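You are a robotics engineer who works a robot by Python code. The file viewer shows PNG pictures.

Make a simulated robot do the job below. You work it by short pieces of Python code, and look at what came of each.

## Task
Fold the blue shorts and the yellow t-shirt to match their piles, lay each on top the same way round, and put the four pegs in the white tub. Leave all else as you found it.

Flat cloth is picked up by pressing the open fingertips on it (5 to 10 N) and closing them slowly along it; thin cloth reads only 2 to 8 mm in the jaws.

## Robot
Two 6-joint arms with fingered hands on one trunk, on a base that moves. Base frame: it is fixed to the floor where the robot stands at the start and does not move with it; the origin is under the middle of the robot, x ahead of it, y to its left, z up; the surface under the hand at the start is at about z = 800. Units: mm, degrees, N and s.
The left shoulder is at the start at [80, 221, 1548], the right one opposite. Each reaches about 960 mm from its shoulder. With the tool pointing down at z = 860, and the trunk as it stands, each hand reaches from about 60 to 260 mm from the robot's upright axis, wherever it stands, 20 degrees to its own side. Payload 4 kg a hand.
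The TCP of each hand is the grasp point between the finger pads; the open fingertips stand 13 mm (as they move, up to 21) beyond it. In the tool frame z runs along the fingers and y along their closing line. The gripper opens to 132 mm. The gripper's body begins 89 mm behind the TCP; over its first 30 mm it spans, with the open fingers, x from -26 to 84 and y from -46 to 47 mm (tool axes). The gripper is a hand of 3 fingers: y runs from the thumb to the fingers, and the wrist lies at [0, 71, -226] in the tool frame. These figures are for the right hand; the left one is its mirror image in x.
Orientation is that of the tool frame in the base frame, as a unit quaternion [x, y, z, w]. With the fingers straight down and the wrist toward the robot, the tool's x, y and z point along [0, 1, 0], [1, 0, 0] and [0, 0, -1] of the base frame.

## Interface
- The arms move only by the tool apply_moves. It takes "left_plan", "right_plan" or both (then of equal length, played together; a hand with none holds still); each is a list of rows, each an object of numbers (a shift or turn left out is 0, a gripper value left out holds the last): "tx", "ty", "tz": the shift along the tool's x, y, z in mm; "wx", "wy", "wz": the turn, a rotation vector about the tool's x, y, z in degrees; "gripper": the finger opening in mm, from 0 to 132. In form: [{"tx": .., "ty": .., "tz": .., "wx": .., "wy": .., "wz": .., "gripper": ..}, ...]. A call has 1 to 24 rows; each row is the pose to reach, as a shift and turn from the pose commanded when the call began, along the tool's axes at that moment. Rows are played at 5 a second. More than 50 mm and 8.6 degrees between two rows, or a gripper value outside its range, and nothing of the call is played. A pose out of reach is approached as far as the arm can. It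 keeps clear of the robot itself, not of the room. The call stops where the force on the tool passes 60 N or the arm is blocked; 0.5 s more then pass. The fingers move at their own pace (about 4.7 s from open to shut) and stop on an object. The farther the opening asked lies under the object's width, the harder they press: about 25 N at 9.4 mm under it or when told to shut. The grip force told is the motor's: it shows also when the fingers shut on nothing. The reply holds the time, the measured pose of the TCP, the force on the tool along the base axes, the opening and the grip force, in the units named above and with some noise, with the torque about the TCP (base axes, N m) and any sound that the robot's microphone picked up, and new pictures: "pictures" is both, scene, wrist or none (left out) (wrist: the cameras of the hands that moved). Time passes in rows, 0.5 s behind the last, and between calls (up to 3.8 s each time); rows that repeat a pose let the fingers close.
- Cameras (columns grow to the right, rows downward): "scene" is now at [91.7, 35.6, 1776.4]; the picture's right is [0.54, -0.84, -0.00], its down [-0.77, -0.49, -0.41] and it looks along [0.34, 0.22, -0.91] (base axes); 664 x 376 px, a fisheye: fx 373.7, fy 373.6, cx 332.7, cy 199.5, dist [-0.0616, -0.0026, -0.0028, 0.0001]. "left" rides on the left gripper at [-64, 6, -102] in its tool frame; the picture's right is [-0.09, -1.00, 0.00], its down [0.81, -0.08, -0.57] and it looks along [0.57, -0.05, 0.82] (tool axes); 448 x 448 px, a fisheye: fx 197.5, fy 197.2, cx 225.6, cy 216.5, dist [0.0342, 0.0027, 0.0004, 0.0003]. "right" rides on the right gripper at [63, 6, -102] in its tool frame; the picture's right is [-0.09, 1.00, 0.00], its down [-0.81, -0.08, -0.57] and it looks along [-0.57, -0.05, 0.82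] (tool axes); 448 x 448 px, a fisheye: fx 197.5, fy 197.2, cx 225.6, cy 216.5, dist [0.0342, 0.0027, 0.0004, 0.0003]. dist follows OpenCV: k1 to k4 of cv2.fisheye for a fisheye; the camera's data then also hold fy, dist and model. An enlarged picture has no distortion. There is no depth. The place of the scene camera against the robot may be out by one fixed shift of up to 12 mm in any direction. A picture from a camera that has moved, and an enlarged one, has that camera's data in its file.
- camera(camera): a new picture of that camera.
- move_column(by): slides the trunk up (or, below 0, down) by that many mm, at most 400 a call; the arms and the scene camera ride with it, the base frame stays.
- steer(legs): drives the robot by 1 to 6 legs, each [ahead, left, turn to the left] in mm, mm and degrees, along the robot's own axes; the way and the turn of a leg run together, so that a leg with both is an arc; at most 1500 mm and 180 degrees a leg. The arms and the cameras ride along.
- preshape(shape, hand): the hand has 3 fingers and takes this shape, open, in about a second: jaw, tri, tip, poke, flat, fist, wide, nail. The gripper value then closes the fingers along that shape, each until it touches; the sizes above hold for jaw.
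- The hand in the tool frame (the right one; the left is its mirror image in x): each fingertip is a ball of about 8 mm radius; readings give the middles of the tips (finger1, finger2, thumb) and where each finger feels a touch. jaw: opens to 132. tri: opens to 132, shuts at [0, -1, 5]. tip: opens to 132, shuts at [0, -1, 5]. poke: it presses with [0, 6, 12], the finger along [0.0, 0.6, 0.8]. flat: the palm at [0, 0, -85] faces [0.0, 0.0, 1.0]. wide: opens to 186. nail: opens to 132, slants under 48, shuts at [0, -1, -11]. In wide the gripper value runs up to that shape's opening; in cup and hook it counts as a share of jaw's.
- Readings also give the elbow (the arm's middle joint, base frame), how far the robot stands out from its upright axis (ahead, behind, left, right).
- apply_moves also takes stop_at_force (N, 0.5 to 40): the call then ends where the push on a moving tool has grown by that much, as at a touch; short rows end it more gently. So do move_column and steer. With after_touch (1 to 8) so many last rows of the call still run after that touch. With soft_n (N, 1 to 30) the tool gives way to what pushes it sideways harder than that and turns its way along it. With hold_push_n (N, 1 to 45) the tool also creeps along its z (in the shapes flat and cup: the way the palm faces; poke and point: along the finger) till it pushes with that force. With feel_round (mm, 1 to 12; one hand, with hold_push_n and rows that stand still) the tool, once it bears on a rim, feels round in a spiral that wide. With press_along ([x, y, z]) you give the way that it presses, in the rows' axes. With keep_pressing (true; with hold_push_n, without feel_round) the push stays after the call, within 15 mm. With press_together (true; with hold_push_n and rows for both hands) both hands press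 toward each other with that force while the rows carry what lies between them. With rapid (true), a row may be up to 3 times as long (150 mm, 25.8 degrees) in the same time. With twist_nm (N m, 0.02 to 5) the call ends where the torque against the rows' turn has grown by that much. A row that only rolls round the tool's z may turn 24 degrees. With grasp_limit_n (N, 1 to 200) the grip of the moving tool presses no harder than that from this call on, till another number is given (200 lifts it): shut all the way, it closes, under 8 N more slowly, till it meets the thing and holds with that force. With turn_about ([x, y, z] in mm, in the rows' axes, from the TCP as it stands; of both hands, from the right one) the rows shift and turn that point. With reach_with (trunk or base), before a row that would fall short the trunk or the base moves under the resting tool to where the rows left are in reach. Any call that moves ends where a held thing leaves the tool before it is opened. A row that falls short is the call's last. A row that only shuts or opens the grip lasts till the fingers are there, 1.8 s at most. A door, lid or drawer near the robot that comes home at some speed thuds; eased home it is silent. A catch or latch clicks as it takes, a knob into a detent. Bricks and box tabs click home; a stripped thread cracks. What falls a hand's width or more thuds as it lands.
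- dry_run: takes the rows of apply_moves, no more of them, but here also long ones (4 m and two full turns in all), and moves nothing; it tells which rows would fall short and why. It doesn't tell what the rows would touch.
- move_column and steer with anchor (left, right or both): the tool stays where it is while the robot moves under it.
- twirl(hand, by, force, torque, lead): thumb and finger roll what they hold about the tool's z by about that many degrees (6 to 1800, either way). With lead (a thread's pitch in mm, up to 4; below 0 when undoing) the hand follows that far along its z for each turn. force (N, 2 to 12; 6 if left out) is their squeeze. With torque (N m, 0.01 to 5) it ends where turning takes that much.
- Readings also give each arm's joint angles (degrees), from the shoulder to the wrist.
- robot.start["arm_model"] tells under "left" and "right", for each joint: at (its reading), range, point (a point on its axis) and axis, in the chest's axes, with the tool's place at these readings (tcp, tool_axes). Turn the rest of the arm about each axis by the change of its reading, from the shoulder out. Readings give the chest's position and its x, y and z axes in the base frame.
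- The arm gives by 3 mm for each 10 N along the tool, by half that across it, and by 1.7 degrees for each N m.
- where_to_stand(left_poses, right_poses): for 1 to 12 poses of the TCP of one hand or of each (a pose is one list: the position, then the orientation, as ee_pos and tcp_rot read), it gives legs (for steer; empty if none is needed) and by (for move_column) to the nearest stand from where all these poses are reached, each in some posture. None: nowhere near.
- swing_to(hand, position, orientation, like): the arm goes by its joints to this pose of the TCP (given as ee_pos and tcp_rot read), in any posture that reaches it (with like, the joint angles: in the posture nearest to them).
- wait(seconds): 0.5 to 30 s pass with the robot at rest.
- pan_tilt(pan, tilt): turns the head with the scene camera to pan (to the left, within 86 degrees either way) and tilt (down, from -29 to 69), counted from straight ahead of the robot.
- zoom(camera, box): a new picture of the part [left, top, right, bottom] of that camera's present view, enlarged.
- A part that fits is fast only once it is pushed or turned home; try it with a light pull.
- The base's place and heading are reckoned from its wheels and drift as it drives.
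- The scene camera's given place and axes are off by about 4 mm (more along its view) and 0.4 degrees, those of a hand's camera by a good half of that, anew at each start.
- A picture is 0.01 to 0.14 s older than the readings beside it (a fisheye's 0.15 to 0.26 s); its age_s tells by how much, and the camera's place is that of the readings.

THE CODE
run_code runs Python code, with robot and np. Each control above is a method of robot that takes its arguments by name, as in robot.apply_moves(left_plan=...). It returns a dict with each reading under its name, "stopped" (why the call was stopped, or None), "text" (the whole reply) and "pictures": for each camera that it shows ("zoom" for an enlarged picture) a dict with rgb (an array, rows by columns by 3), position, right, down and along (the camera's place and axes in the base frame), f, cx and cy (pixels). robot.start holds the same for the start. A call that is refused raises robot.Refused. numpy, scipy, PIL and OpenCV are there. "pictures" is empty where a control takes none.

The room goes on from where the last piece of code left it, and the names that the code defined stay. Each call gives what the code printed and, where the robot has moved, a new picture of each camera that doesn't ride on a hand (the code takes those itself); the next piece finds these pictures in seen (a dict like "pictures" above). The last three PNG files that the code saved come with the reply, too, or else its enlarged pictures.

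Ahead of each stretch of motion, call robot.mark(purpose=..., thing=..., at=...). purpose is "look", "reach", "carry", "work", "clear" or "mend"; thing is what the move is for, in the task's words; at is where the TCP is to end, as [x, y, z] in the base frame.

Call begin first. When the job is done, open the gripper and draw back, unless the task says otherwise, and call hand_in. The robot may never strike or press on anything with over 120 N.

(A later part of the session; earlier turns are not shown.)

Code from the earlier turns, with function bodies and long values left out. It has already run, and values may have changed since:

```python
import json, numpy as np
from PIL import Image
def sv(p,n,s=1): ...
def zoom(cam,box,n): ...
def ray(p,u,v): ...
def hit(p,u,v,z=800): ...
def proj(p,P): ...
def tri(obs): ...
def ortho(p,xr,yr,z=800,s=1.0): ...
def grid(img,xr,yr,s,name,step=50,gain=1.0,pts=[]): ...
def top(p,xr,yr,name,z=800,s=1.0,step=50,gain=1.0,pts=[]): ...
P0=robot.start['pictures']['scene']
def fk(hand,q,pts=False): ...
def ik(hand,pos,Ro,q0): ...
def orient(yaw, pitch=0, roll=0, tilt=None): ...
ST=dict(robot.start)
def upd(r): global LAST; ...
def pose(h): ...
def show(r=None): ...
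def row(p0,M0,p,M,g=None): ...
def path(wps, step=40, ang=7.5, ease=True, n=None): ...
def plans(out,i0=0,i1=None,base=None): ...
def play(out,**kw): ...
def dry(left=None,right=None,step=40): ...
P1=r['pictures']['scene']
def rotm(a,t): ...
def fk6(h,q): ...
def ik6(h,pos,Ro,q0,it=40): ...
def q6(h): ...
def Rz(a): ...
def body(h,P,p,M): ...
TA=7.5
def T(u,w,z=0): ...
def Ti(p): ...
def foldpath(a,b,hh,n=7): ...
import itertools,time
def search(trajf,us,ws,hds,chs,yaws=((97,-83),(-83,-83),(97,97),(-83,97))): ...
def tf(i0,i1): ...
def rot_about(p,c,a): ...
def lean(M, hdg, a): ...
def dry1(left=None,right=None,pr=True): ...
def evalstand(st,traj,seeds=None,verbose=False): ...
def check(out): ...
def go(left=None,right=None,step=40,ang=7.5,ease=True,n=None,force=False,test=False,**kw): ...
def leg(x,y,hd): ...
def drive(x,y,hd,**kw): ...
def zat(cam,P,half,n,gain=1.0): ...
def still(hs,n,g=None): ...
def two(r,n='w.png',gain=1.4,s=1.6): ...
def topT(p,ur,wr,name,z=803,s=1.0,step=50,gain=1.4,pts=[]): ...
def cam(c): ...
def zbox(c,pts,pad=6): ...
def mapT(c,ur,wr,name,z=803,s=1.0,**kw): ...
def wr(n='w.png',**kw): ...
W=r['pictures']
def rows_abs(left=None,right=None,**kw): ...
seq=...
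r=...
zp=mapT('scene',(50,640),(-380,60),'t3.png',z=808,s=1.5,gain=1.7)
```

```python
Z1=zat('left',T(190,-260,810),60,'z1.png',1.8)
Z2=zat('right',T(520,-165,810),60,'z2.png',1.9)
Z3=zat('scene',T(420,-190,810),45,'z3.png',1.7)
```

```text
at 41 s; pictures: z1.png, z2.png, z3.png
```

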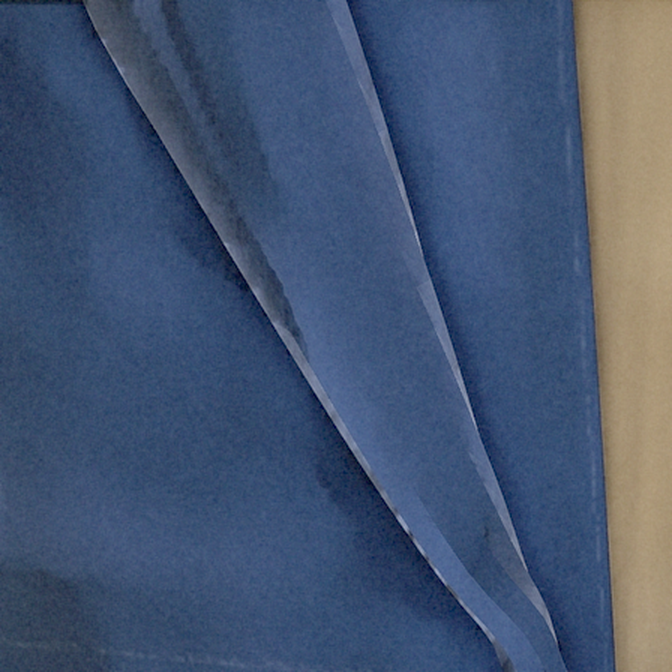

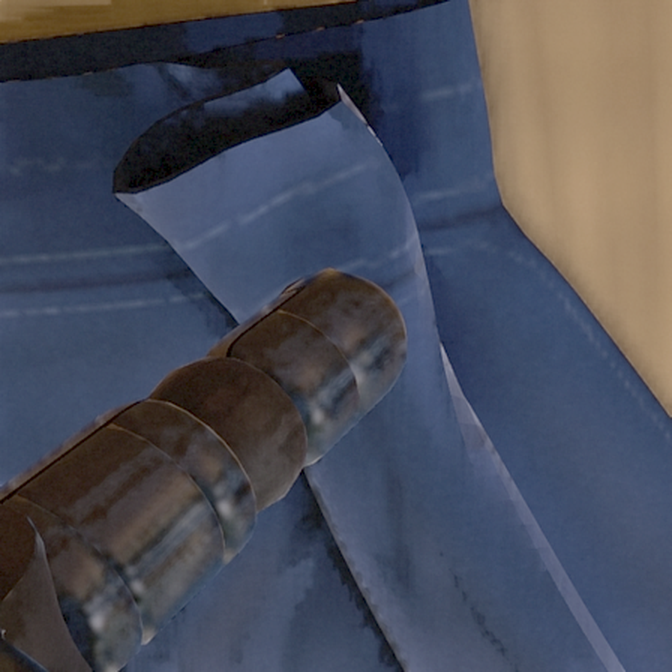

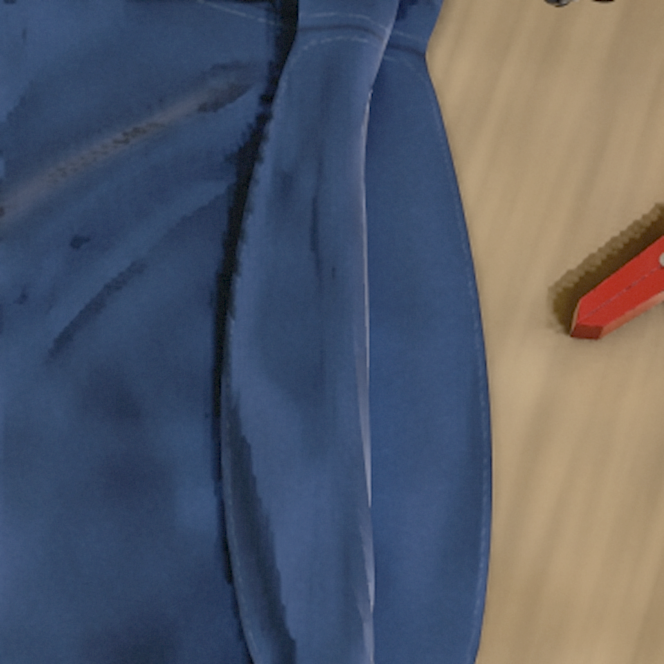

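```python
uv=proj(zp,T(592,-127,808));X,e=tri([(zp,*uv),(Z2,115/1.5,192/1.5)]);print(Ti(X),X[2],e)
def tipM(h,g):
    # tip centres in tool frame: (fingers middle, thumb)
    return np.array([0,g/2+8,5.]),np.array([0,-(g/2+8.5),4.3])
ML=lean(orient(97+10),TA-90+10,22);MR=lean(orient(-83),TA-90,22)
fl=tipM('left',66)[0];tr=tipM('right',66)[1]
def tcpfor(tip,M,off): return np.array(tip,float)-M@off
zt=816.5
Lp=[tcpfor(T(320,-150,zt),ML,fl),tcpfor(T(345,-295,zt+4),ML,fl)]
Rp=[tcpfor(T(562,-105,zt+1),MR,tr),tcpfor(T(566,-215,zt+4),MR,tr)]
st=(*ST['robot x, y, heading'],ST['chest position'][2])
print(evalstand(st,{'left':[(p,ML) for p in Lp],'right':[(p,MR) for p in Rp]},verbose=True))
for i in range(2):print(evalstand(st,{'left':[(Lp[i],ML)],'right':[(Rp[i],MR)]}))
```

```text
[ 570.08092904 -135.14398954    0.        ] 837.9699977788994 [4.6, 4.6]
0 left [-32.   9.  75.  63. -81.  88.] 0.0 elbow z 1094
0 right [  1.  24.  62.  15. -76. 122.] 0.1 elbow z 1133
1 left [-51.  16.  66.  63. -64.  95.] 0.0 elbow z 1108
1 right [ 12.  15.  76.  16. -84. 112.] 0.4 elbow z 1107
(0.4, 39, 1, 29)
(0.1, 104, 26, 32)
(0.0, 39, 1, 29)
at 41 s; pictures: none, as the robot has not moved
```

```python
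robot.mark(purpose='mend',thing='blue shorts',at=list(Lp[1]))
A=[(Lp[0]+[0,0,60],ML,66),(Lp[0],ML,66)]
B=[(Rp[0]+[0,0,60],MR,66),(Rp[0],MR,66)]
r=go(left=A,right=B,step=35,pictures='wrist');show();two(r)
```

```text
left [657.8 -89.8 836.9] yaw 107 z [ 0.11 -0.36 -0.93] F [0.6, 0.6, 1.2] w 66.0 g 0.1 q [-33, 8, 0, 76, 62, -80, 88]
right [885.6 -15.9 837.7] yaw -83 z [ 0.05 -0.38 -0.93] F [-0.5, -1.5, 1.2] w 64.7 g 0.2 q [1, 23, 0, 65, 15, -77, 123]
t 43.5 base [279.8, -237.6, 42.4] chest 1458.2 stopped: None
   left joints allow a turn about the tool's z of [70.0, -70.0]
   right joints allow a turn about the tool's z of [40.0, -60.0]
at 43 s; pictures: scene, w.png
```

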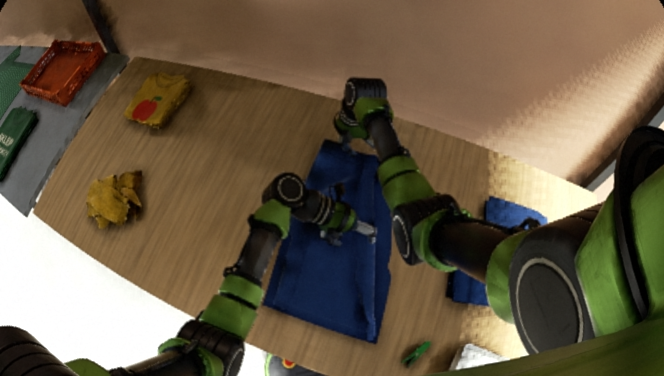

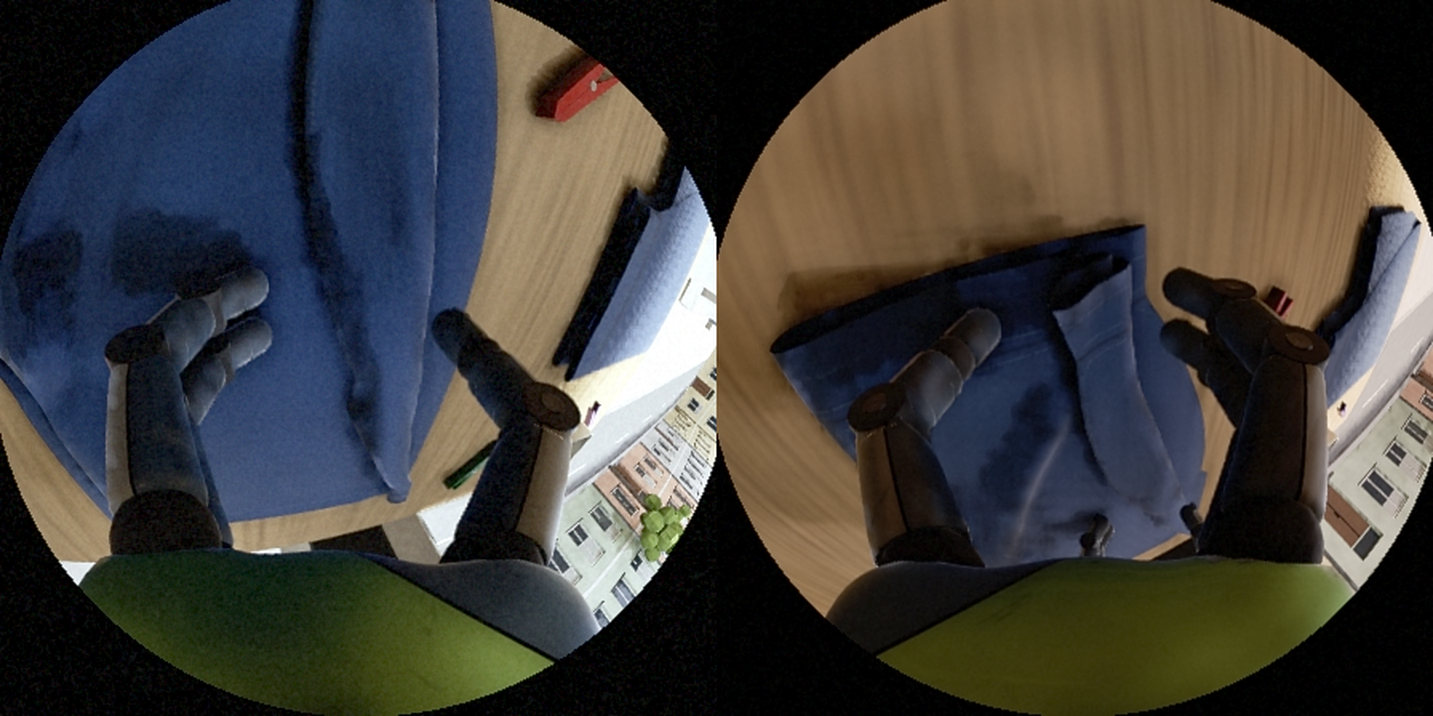

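```python
La=tcpfor(T(335,-240,816.5),ML,fl);Ra=tcpfor(T(564,-172,823),MR,tr)
r=go(left=[(La,ML)],right=[(Ra,MR)],step=12,pictures='wrist');show();two(r)
```

```text
left [ 684.  -178.4  835.9] yaw 107 z [ 0.11 -0.35 -0.93] F [0.1, 1.5, 0.5] w 66.3 g 0.0 q [-45, 12, 0, 72, 62, -70, 93]
right [895.9 -82.8 841.5] yaw -83 z [ 0.05 -0.37 -0.93] F [-1.2, -1.1, 1.0] w 65.3 g 0.0 q [8, 17, 0, 74, 16, -82, 117]
t 45.8 base [279.8, -237.7, 42.4] chest 1458.1 stopped: None
   left joints allow a turn about the tool's z of [90.0, -60.0]
   right joints allow a turn about the tool's z of [50.0, -80.0]
at 46 s; pictures: scene, w.png
```

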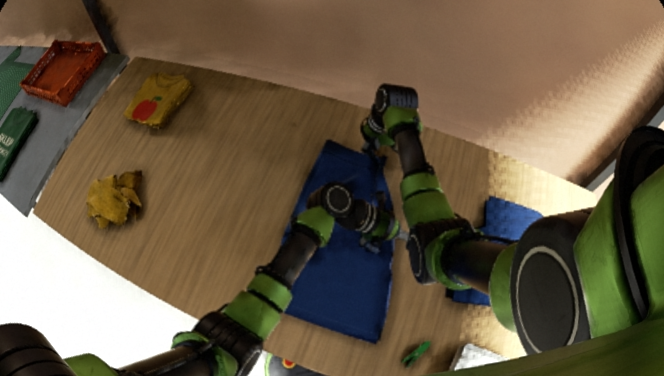

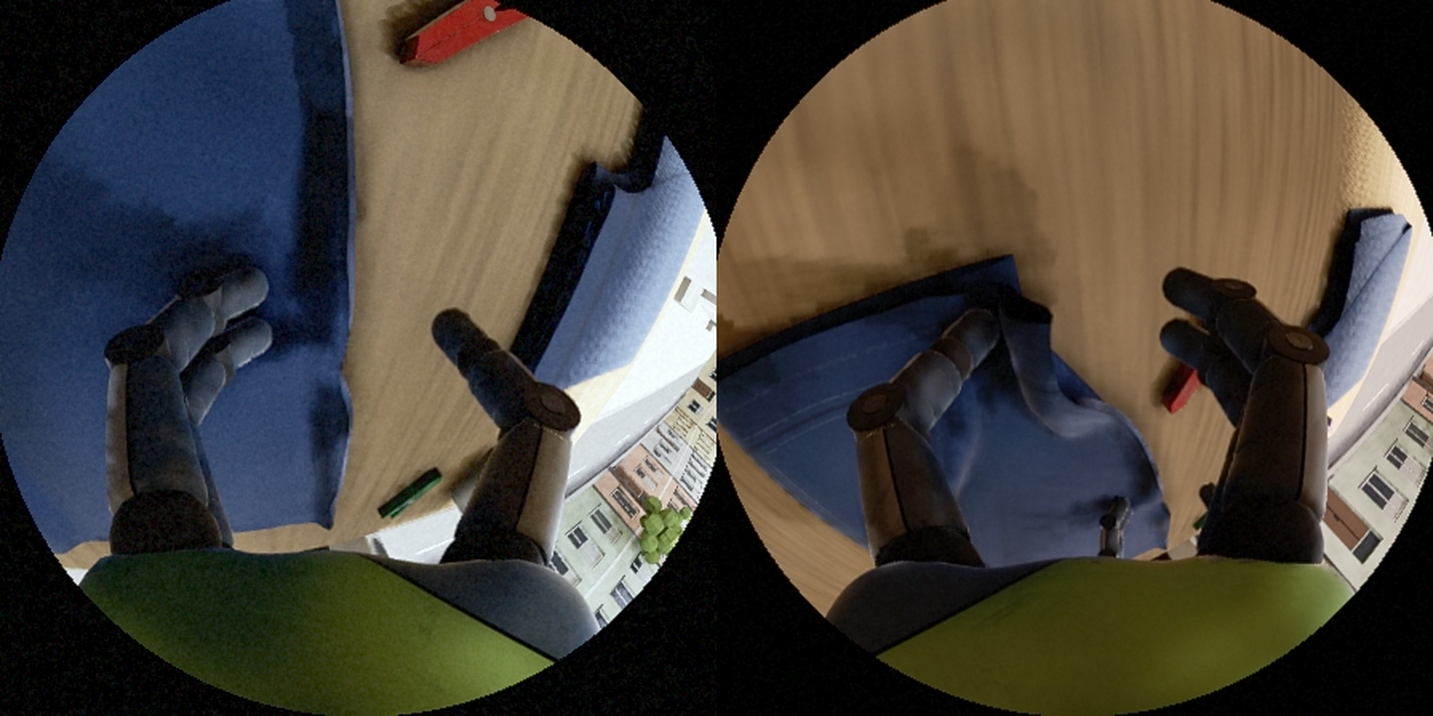

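```python
r=go(left=[(La+[0,0,12],ML),(La+[0,0,35],ML),(La+[0,0,70],ML)],right=[(tcpfor(T(564,-187,830),MR,tr),MR),(tcpfor(T(564,-205,842),MR,tr),MR),(tcpfor(T(564,-220,880),MR,tr),MR)],step=14,pictures='wrist');show();two(r)
zp=mapT('scene',(50,640),(-380,60),'t3.png',z=808,s=1.5,gain=1.7)
```

```text
left [ 684.2 -177.3  907. ] yaw 107 z [ 0.12 -0.36 -0.93] F [0.0, 0.8, -0.1] w 66.3 g 0.1 q [-45, 10, 0, 85, 59, -76, 104]
right [ 902.9 -130.1  899.8] yaw -83 z [ 0.05 -0.37 -0.93] F [-0.9, -1.4, 0.3] w 65.3 g 0.1 q [13, 14, 0, 88, 17, -94, 115]
t 48.0 base [279.8, -237.7, 42.4] chest 1458.1 stopped: None
   left joints allow a turn about the tool's z of [70.0, -50.0]
   right joints allow a turn about the tool's z of [50.0, -40.0]
at 48 s; pictures: scene, w.png, t3.png
```

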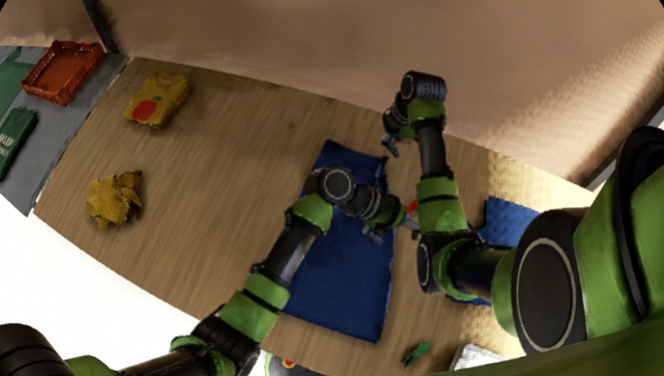

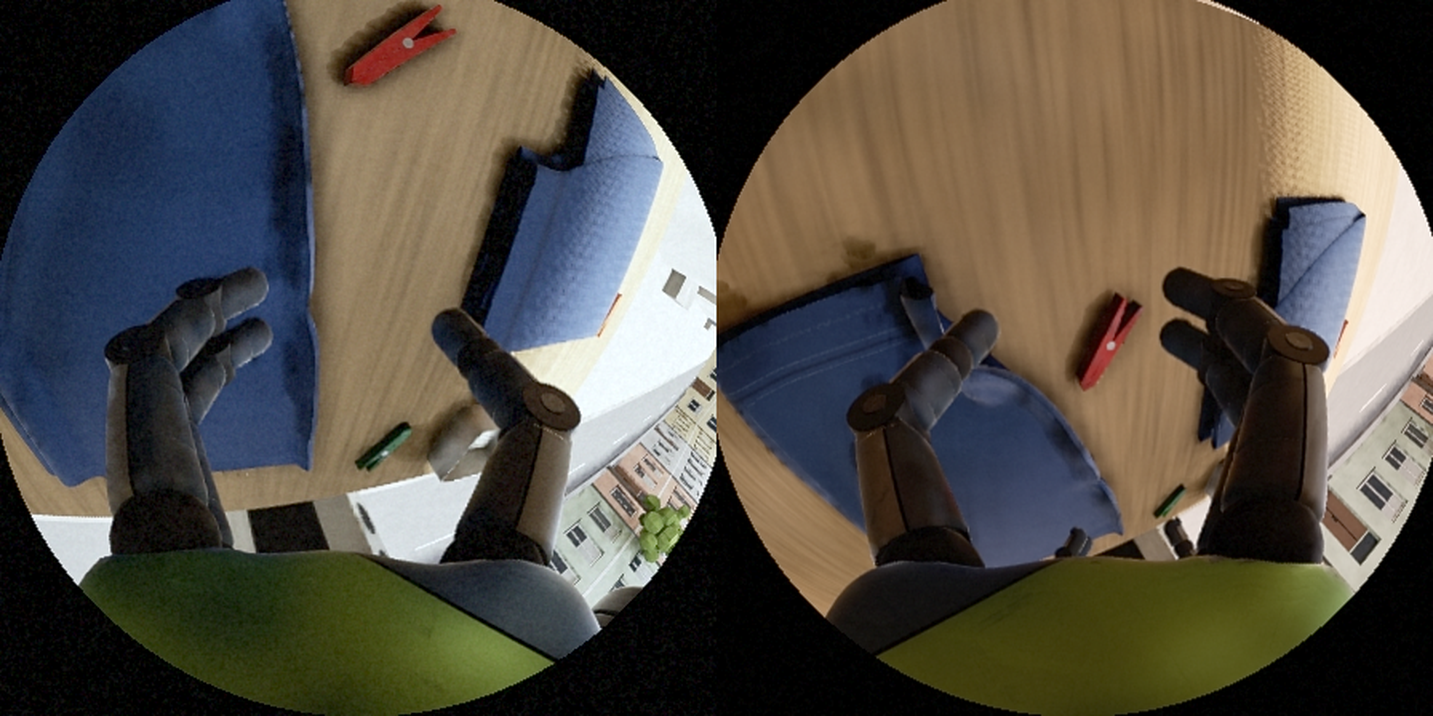

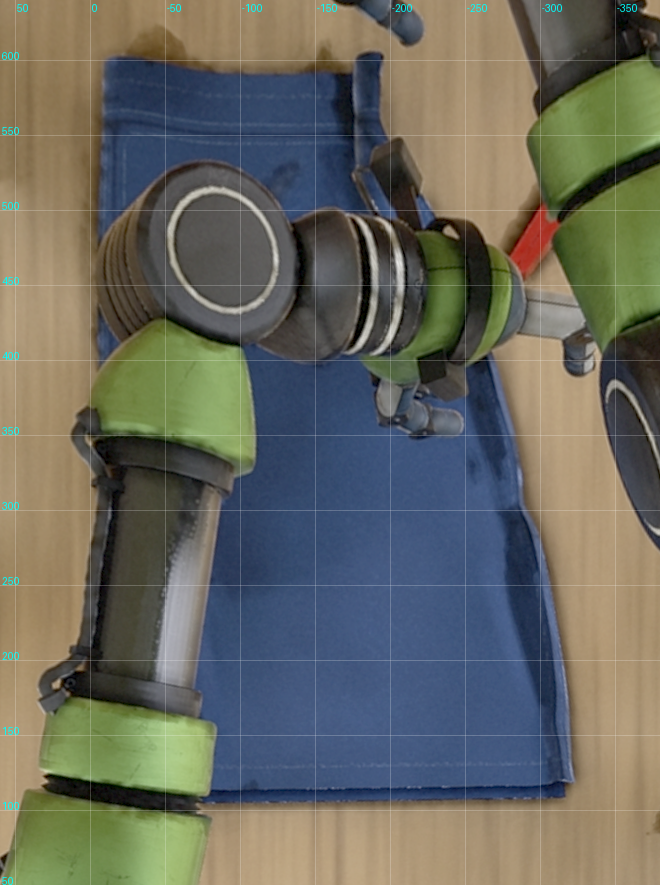

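```python
Z2=zat('right',T(550,-175,815),45,'z2.png',2.0)
Z3=zat('scene',T(560,-175,815),22,'z3.png',1.8)
```

```text
at 48 s; pictures: z2.png, z3.png
```

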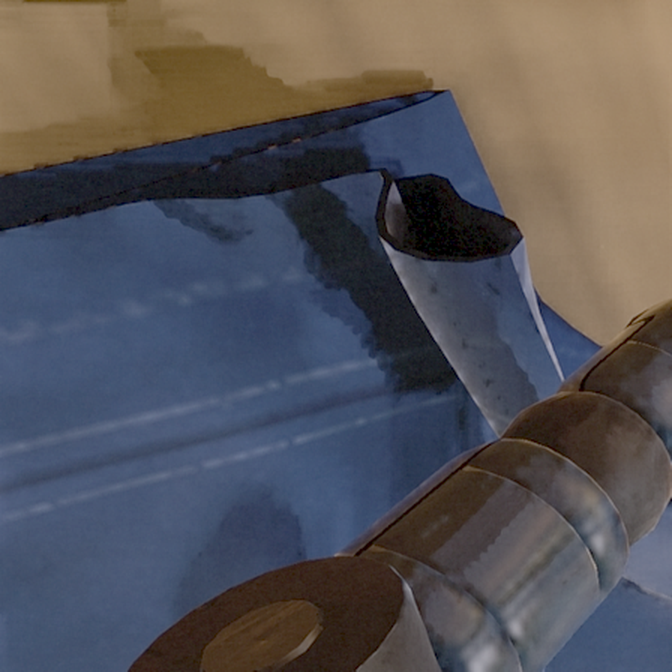

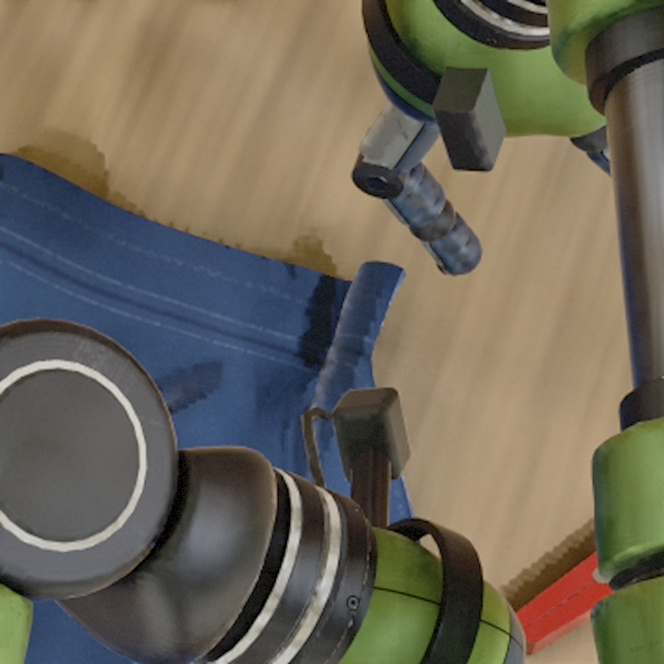

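```python
robot.mark(purpose='mend',thing='blue shorts',at=list(tcpfor(T(566,-205,818),MR,tr)))
pts=[T(566,-175,862),T(566,-168,838),T(566,-180,824),T(566,-197,818),T(566,-214,817),T(566,-222,835),T(566,-222,875)]
r=go(right=[(tcpfor(p,MR,tr),MR) for p in pts],step=14,pictures='wrist');show()
Z2=zat('right',T(550,-175,815),45,'z2.png',2.0)
Z3=zat('scene',T(560,-175,815),22,'z3.png',1.8)
```

```text
left [ 684.2 -177.5  907. ] yaw 107 z [ 0.12 -0.36 -0.93] F [-0.1, 0.7, 0.2] w 66.3 g 0.2 q [-45, 10, 0, 85, 60, -76, 104]
right [ 904.4 -131.6  894.4] yaw -83 z [ 0.05 -0.37 -0.93] F [-0.5, -0.7, 0.2] w 65.3 g 0.1 q [14, 14, 0, 88, 17, -94, 114]
t 51.4 base [279.8, -237.7, 42.4] chest 1458.1 stopped: None
   right joints allow a turn about the tool's z of [50.0, -40.0]
at 51 s; pictures: scene, z2.png, z3.png
```

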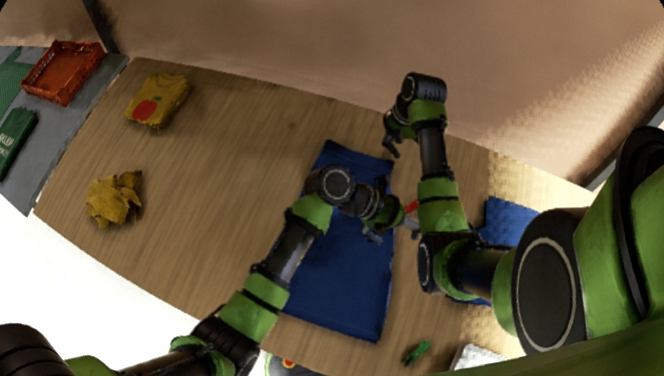

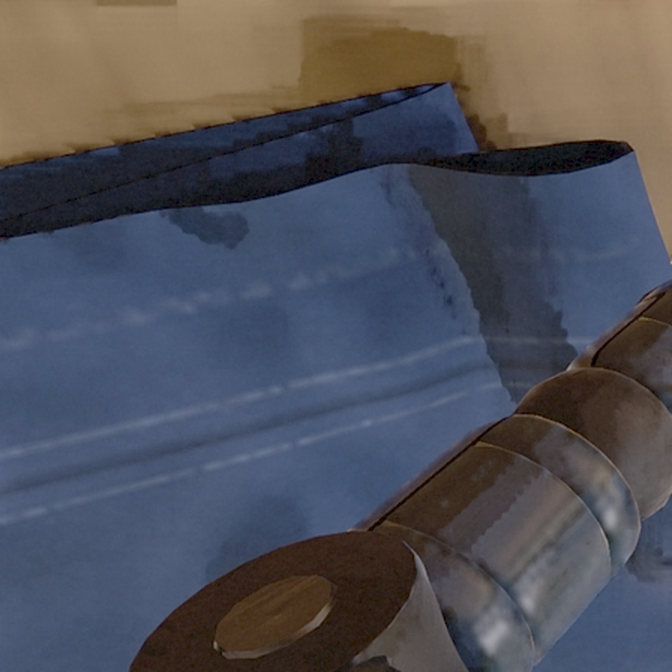

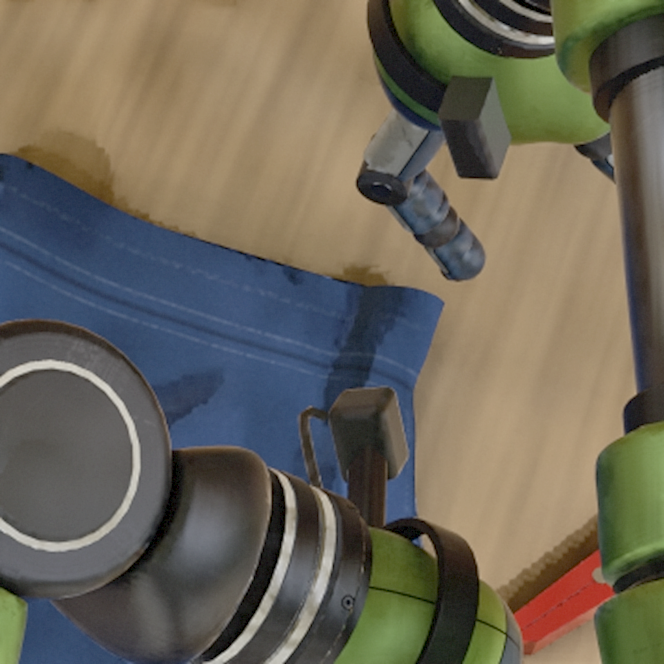

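```python
for uv in((1020,719),(1108,715),(1057,712),(1061,690)):print('foot',Ti(hit(P0,uv[0]/2,uv[1]/2,25)).round())
for uv in((836,505),(862,455)):print('P1',[Ti(hit(P1,uv[0]/2,uv[1]/2,z)).round()[:2] for z in(25,400,700)])
print('corner',Ti(hit(P1,930/2,378/2,800)).round())
sv(P0,'s.png',1)
im=Image.fromarray(P0['rgb']).crop((470,300,600,376)).resize((1040,608),Image.LANCZOS);im.save('s.png')
topT(P1,(-100,800),(-1000,-200),'t.png',z=800,s=1,gain=1)
```

```text
foot [  66. -834.    0.]
foot [  150. -1113.     0.]
foot [ 114. -939.    0.]
foot [ 173. -929.    0.]
P1 [array([  118., -1003.]), array([  46., -804.]), array([ -11., -645.])]
P1 [array([  169., -1177.]), array([  86., -942.]), array([  20., -753.])]
corner [  10. -903.    0.]
at 51 s; pictures: s.png, t.png
```

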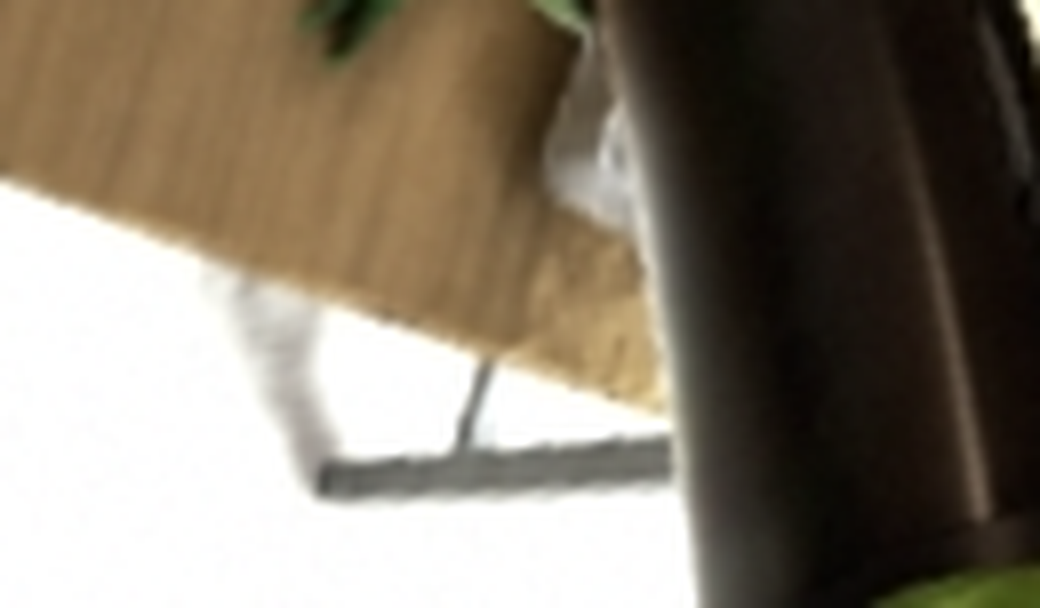

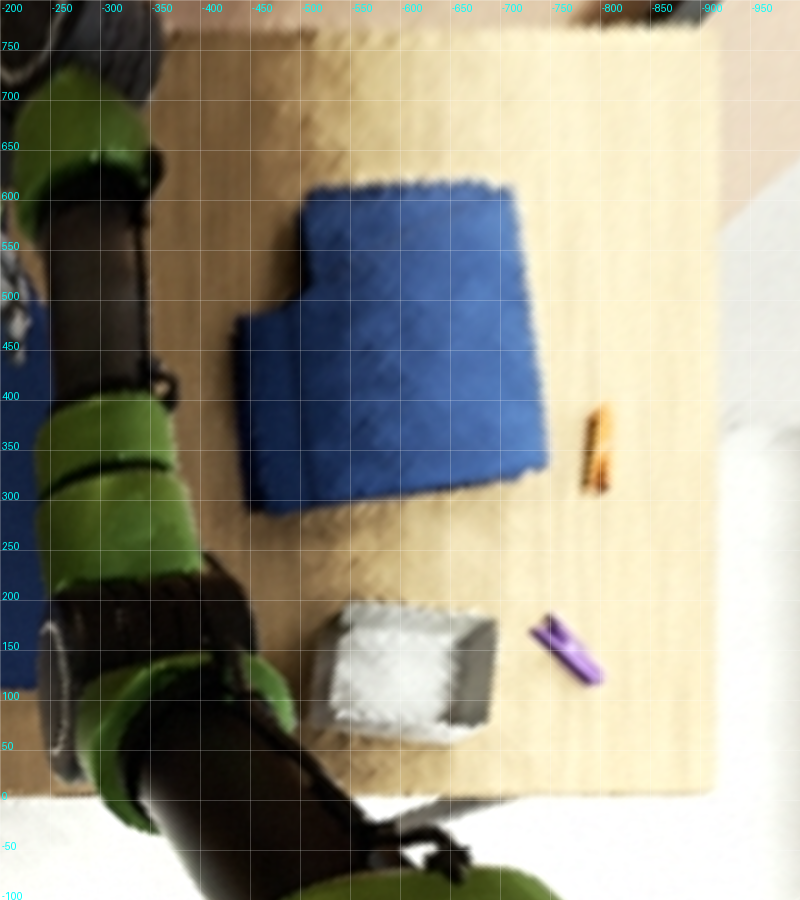

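```python
def oT(y,ln=0,hd=0): 
    M=orient(y+TA);return lean(M,hd+TA,ln) if ln else M
def legclear(u,w,hd):
    c=1e9
    for L in[(66,-840),(150,-840),(250,-840),(66,850),(200,850)]:
        q=Rz(-hd)[:2,:2]@(np.array(L)-[u,w]);d=np.maximum(np.abs(q)-[150,120],0);c=min(c,np.linalg.norm(d)-100-25)
    return round(c)
def colclear(u,hd): return round(-(u-63*np.cos(np.radians(hd))+112*abs(np.sin(np.radians(hd)))))
SL=[-13,30,65,39,-86,103];SR=SL
out=[]
ax=np.array([np.cos(np.radians(99.3)),np.sin(np.radians(99.3))])
fl_,fr_=np.array([360,-722.]),np.array([557,-690.])
for u,w,hd,ch,ln in itertools.product((-220,-160,-100),(-650,-580,-510,-440),(10,25,40),(1400,1470,1530,1580),(0,20)):
    if legclear(u,w,hd)<50 or colclear(u,hd)<40:continue
    tr_={'left':[(T(*(fl_+ax*d),850+d),oT(99.3,ln*d/280,9)) for d in(280,140,0)],'right':[(T(*(fr_+ax*d),850+d),oT(-80.7,ln*d/280,9)) for d in(280,140,0)]}
    s=T(u,w);e=evalstand((s[0],s[1],hd+TA,ch),tr_,seeds={'left':SL,'right':SR})
    if e[0]<5:out.append((min(e[1],e[2]+30,e[3]*5),u,w,hd,ch,ln,e,legclear(u,w,hd)))
out.sort(key=lambda x:-x[0])
for x in out[:14]:print(x)
print('pickup')
out=[]
for u,w,hd,ch in itertools.product((-220,-160,-100,-60),(-400,-300,-200,-100,0),(-20,-5,10,25,35),(1458,1520,1570)):
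  for yl,yr in((0,180),(10,180),(10,190),(0,0),(180,180)):
    if colclear(u,hd)<40:continue
    tr_={'left':[(T(302,-52,z),oT(yl)) for z in(815,900)],'right':[(T(302,-252,z),oT(yr)) for z in(815,900)]}
    s=T(u,w);e=evalstand((s[0],s[1],hd+TA,ch),tr_,seeds={'left':[0,20,70,10,-100,20] if yl<90 else [0,20,70,-20,-60,-150],'right':[0,20,70,20,-60,150] if yr>90 else [0,20,70,0,-100,0]})
    if e[0]<5:out.append((min(e[1],e[2]+30,e[3]*5),u,w,hd,ch,yl,yr,e))
out.sort(key=lambda x:-x[0])
for x in out[:25]:print(x)
```

```text
(19, -100, -510, 10, 1530, 0, (0.4, 19, 15, 6), 109)
(14, -100, -510, 10, 1530, 20, (0.5, 14, 16, 12), 109)
(10, -220, -650, 25, 1400, 20, (0.4, 23, 40, 2), 50)
(0, -100, -580, 25, 1530, 0, (1.0, 21, 9, 0), 61)
(0, -100, -580, 25, 1530, 20, (1.0, 20, 9, 0), 61)
(-1, -100, -580, 25, 1470, 20, (0.4, -1, 3, 8), 61)
(-2, -100, -510, 10, 1470, 20, (0.4, -2, 11, 8), 109)
(-9, -160, -580, 25, 1400, 20, (0.2, -9, 14, 1), 86)
(-14, -160, -510, 10, 1400, 20, (0.3, -14, 19, 1), 120)
(-23, -100, -440, 10, 1470, 0, (0.5, -23, 5, 0), 178)
(-24, -100, -580, 40, 1470, 20, (1.2, -24, -12, 0), 61)
(-25, -100, -510, 25, 1470, 0, (0.4, -25, -1, 0), 124)
(-25, -100, -510, 25, 1470, 20, (0.2, -25, -7, 7), 124)
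(-27, -100, -440, 10, 1470, 20, (0.5, -27, 0, 5), 178)
pickup
(38, -60, 0, 10, 1570, 180, 180, (0.5, 84, 8, 13))
(35, -60, 0, 10, 1458, 180, 180, (0.2, 84, 5, 8))
(35, -60, 0, 10, 1520, 180, 180, (0.3, 84, 5, 10))
(32, -100, 0, 10, 1570, 180, 180, (0.2, 87, 2, 8))
(30, -220, 0, 25, 1458, 180, 180, (0.2, 82, 0, 8))
(30, -100, 0, 10, 1520, 180, 180, (0.3, 87, 10, 6))
(25, -220, 0, 35, 1458, 180, 180, (0.2, 73, -5, 11))
(25, -60, 0, 10, 1570, 10, 180, (0.5, 61, 8, 5))
(25, -60, 0, 10, 1570, 10, 190, (0.2, 61, 4, 5))
(20, -160, 0, 10, 1570, 180, 180, (0.2, 90, 5, 4))
(20, -100, 0, 10, 1458, 180, 180, (0.4, 87, 16, 4))
(16, -160, 0, 25, 1458, 180, 180, (0.5, 77, -14, 13))
(16, -160, 0, 25, 1520, 180, 180, (0.5, 77, -14, 16))
(15, -100, 0, -5, 1570, 10, 190, (0.5, 61, 30, 3))
(15, -60, 0, -5, 1570, 10, 190, (0.3, 61, 26, 3))
(10, -160, 0, 10, 1520, 180, 180, (0.2, 90, 4, 2))
(10, -60, 0, -20, 1570, 10, 190, (0.4, 61, 39, 2))
(8, -100, 0, 25, 1570, 180, 180, (0.2, 71, -22, 29))
(6, -160, 0, 35, 1520, 180, 180, (0.2, 61, -24, 14))
(5, -160, 0, 10, 1458, 180, 180, (0.2, 90, 6, 1))
(5, -160, 0, 35, 1458, 180, 180, (0.4, 61, -25, 21))
(5, -100, 0, -20, 1570, 10, 190, (0.4, 61, 41, 1))
(5, -60, 0, 10, 1570, 0, 180, (0.5, 58, 8, 1))
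(3, -100, 0, 25, 1520, 180, 180, (0.1, 70, -27, 25))
(2, -100, 0, 25, 1458, 180, 180, (0.2, 69, -28, 17))
at 51 s; pictures: none, as the robot has not moved
```

```python
def liftpath(SA,SB,yl,yr,ln,uc=302,wl=-52,wr=-252,zt=1135):
    # poses in T coordinates, while the robot is at stand SA; the last equals the lay-down start seen from SB
    l0,r0=np.array([uc,wl]),np.array([uc,wr]);m0=(l0+r0)/2;half=abs(wl-wr)/2
    mB=(fl_+fr_)/2+ax*275
    dh=SB[2]-SA[2]
    m1=np.array(SA[:2])+Rz(-dh)[:2,:2]@(mB-np.array(SB[:2]));rot=99.3-dh
    L=[];Rr=[]
    for z,f,lf in((815,0,0),(900,0,.5),(1000,.0,1),(1090,.12,1),(zt,.4,1),(zt,.7,.6),(zt,1,.3)):
        m=m0+(m1-m0)*f;a=rot*f;d=Rz(a)[:2,:2]@np.array([0,half])
        L.append((T(*(m+d),z),oT(yl+(rot-yl)*f,ln*lf,SA[2])));Rr.append((T(*(m-d),z),oT(yr+(180+rot-yr)*f,ln*lf*.3,SA[2])))
    return {'left':L,'right':Rr}
out=[];t0=time.time()
SB=(-100,-520,10)
for u,w,hd,ch,yl,yr,ln in itertools.product((-130,-90,-60),(-120,-60,0,60),(-25,-12,0,10),(1530,1560,1580),(5,15),(180,192),(25,35)):
    if colclear(u,hd)<40:continue
    s=T(u,w);e=evalstand((s[0],s[1],hd+TA,ch),liftpath((u,w,hd),SB,yl,yr,ln),seeds={'left':[0,20,70,10,-100,20],'right':[0,20,70,20,-60,150]})
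    if e[0]<5:out.append((min(e[1],e[2]+30,e[3]*5),u,w,hd,ch,yl,yr,ln,e))
out.sort(key=lambda x:-x[0]);print(time.time()-t0,len(out))
for x in out[:25]:print(x)
```

```text
13.332798957824707 199
(41, -130, 0, -12, 1580, 15, 192, 35, (0.4, 41, 37, 10))
(41, -130, 60, -25, 1580, 5, 192, 35, (0.3, 41, 38, 10))
(41, -130, 60, -25, 1580, 15, 192, 35, (0.3, 41, 38, 12))
(41, -90, 0, -12, 1580, 15, 192, 35, (0.5, 41, 37, 10))
(41, -90, 60, -25, 1580, 5, 192, 35, (0.3, 41, 38, 10))
(41, -90, 60, -25, 1580, 15, 192, 35, (0.3, 41, 38, 10))
(41, -90, 60, -12, 1580, 15, 180, 35, (0.5, 41, 31, 12))
(41, -90, 60, -12, 1580, 15, 192, 35, (0.4, 41, 31, 14))
(41, -60, 0, -12, 1580, 15, 192, 35, (0.5, 41, 33, 9))
(41, -60, 60, -25, 1580, 5, 192, 35, (0.3, 41, 37, 9))
(41, -60, 60, -25, 1580, 15, 192, 25, (0.3, 41, 36, 9))
(41, -60, 60, -12, 1580, 5, 180, 35, (0.5, 41, 29, 9))
(41, -60, 60, -12, 1580, 5, 192, 35, (0.4, 41, 29, 9))
(41, -60, 60, -12, 1580, 15, 180, 35, (0.5, 41, 28, 12))
(41, -60, 60, -12, 1580, 15, 192, 35, (0.4, 41, 28, 12))
(40, -130, 0, -25, 1580, 5, 192, 35, (0.5, 41, 38, 8))
(40, -130, 0, -25, 1580, 15, 192, 35, (0.4, 41, 38, 8))
(40, -90, 0, 0, 1580, 15, 192, 35, (0.5, 41, 24, 8))
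(40, -90, 60, -12, 1580, 5, 180, 35, (0.5, 41, 28, 8))
(40, -90, 60, -12, 1580, 5, 192, 35, (0.5, 41, 28, 8))
(40, -60, 0, -12, 1580, 5, 192, 35, (0.5, 41, 32, 8))
(40, -60, 0, 0, 1580, 15, 192, 35, (0.2, 41, 21, 8))
(40, -60, 60, -25, 1580, 15, 192, 35, (0.3, 41, 37, 8))
(36, -130, 60, -25, 1560, 15, 192, 35, (0.4, 36, 36, 9))
(36, -130, 60, -12, 1560, 15, 180, 35, (0.4, 36, 29, 8))
at 51 s; pictures: none, as the robot has not moved
```

```python
robot.mark(purpose='reach',thing='blue shorts',at=list(T(302,-52,880)))
r=upd(robot.move_column(by=118))
s=T(-90,0);r=drive(s[0],s[1],TA);show()
A=[(T(290,-90,960),oT(35,12,0),64),(T(300,-55,890),oT(12),64)]
B=[(T(370,-290,960),oT(-148),64),(T(300,-252,890),oT(-170),64)]
go(left=A,right=B,test=True)
```

```text
leg [ 64.3 280.3 -34.9]
left [ 583.9 -140.3 1024.6] yaw 72 z [-0.11 -0.36 -0.93] F [0.6, 0.5, 0.4] w 66.3 g 0.1 q [-45, 10, 0, 85, 60, -76, 104]
right [ 790.7 -229.  1011.7] yaw -117 z [-0.17 -0.33 -0.93] F [-0.4, -1.1, 1.0] w 65.3 g 0.1 q [14, 14, 0, 88, 17, -94, 114]
t 55.8 base [218.9, 45.9, 7.7] chest 1575.7 stopped: None
11 rows every row is in reach
at 56 s; pictures: scene
```

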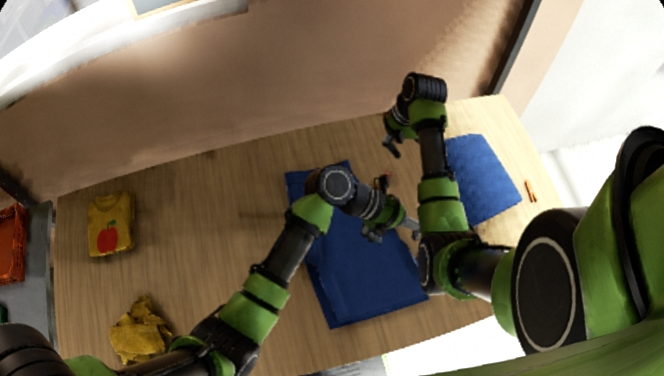

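```python
r=go(left=A,right=B,pictures='wrist');show();two(r);W=r['pictures']
topT(W['left'],(100,520),(-250,80),'t.png',z=808,s=2,pts=[Ti(pose('left')[0])],gain=1.7)
topT(W['right'],(100,520),(-420,-90),'t2.png',z=808,s=2,pts=[Ti(pose('right')[0])],gain=1.7)
```

```text
left [615.5  38.3 890.5] yaw 19 z [-0. -0. -1.] F [0.1, 0.1, 0.1] w 64.0 g 0.1 q [-35, 15, 0, 63, 29, -106, 48]
right [ 641.1 -157.   890.4] yaw -162 z [ 0. -0. -1.] F [-0.7, -0.2, 1.4] w 64.7 g 0.0 q [12, -20, 0, 100, 19, -44, 149]
t 59.0 base [222.9, 46.2, 7.8] chest 1575.7 stopped: None
   left joints allow a turn about the tool's z of [40.0, -120.0]
   right joints allow a turn about the tool's z of [10.0, -120.0]
at 59 s; pictures: scene, w.png, t.png, t2.png
```

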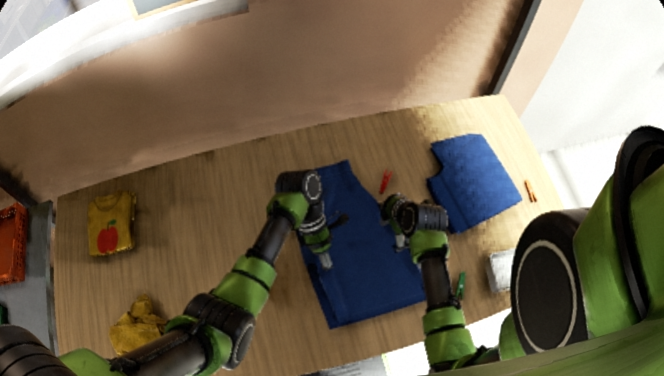

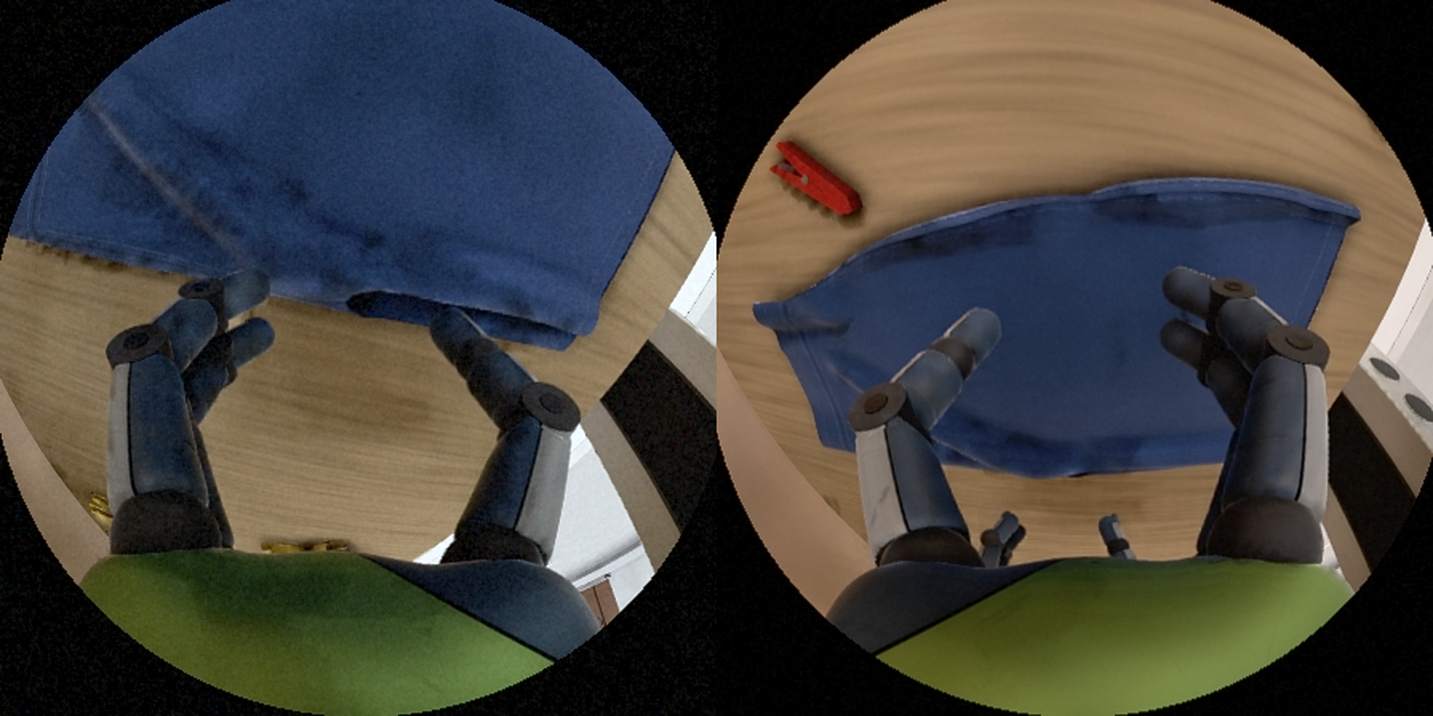

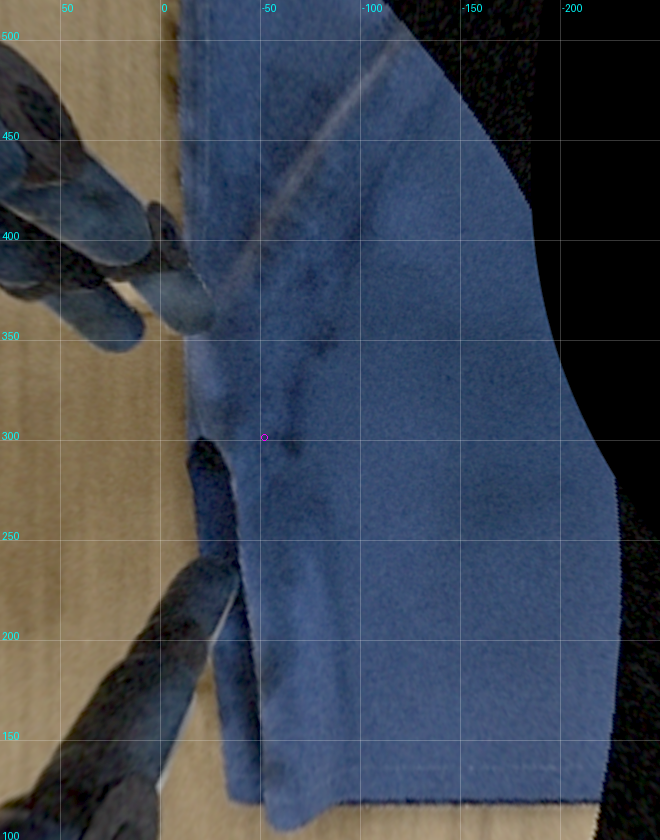

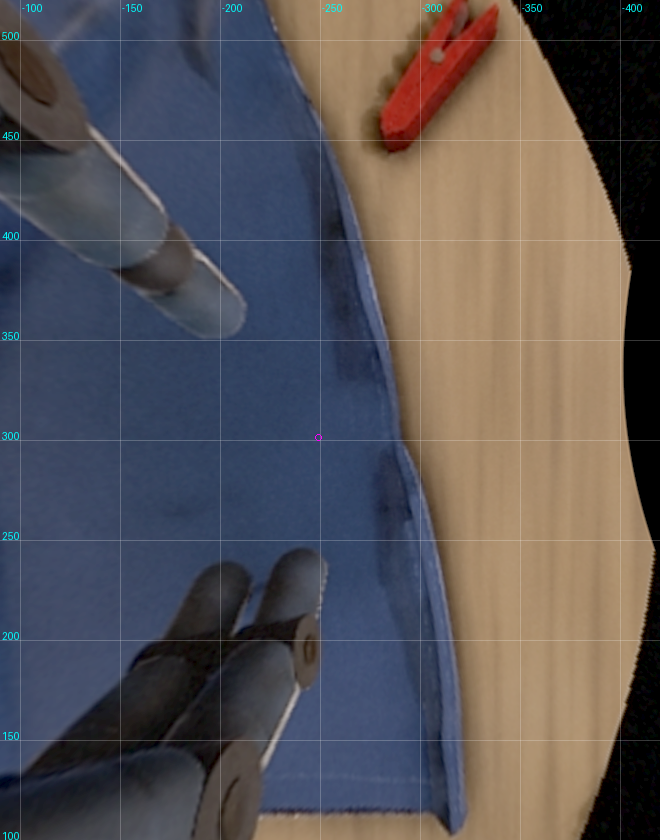

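```python
robot.mark(purpose='reach',thing='blue shorts',at=list(T(306,-54,818)))
r=go(left=[(T(306,-54,824),oT(8))],right=[(T(306,-255,824),oT(-173))],step=22)
def pinch(hs,w0,push=8,pre=5,stepw=4,**kw):
    g=list(np.arange(w0-stepw-1,9,-stepw))+[5,0,0,0]
    pl=[{'tz':0.}]*pre+[{'gripper':float(x)} for x in g]
    if len(pl)>24:
        r=upd(robot.apply_moves(**{h+'_plan':pl[:pre] for h in hs},hold_push_n=push));pl=pl[pre:][-24:]
    return upd(robot.apply_moves(**{h+'_plan':pl for h in hs},hold_push_n=push,pictures='wrist',**kw))
robot.mark(purpose='work',thing='blue shorts',at=list(T(306,-54,816)))
r=pinch(['left','right'],64,push=9,pre=6);show();two(r)
```

```text
left [622.5  36.2 816.8] yaw 16 z [ 0.01  0.   -1.  ] F [2.6, 0.3, 7.8] w 15.5 g 25.0 q [-36, 27, 0, 30, 26, -88, 36]
right [ 646.2 -163.   816.1] yaw -165 z [-0. -0. -1.] F [-0.4, 1.2, 9.7] w 13.2 g 25.7 q [12, -14, 0, 83, 23, -32, 146]
t 69.4 base [222.9, 46.2, 7.8] chest 1575.8 stopped: None
   left_mean force [1.18, 0.79, 8.27]
   right_mean force [-1.1, 0.3, 8.11]
   left joints allow a turn about the tool's z of [10.0, -120.0]
   right joints allow a turn about the tool's z of [0.0, -340.0]
at 70 s; pictures: scene, w.png
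```

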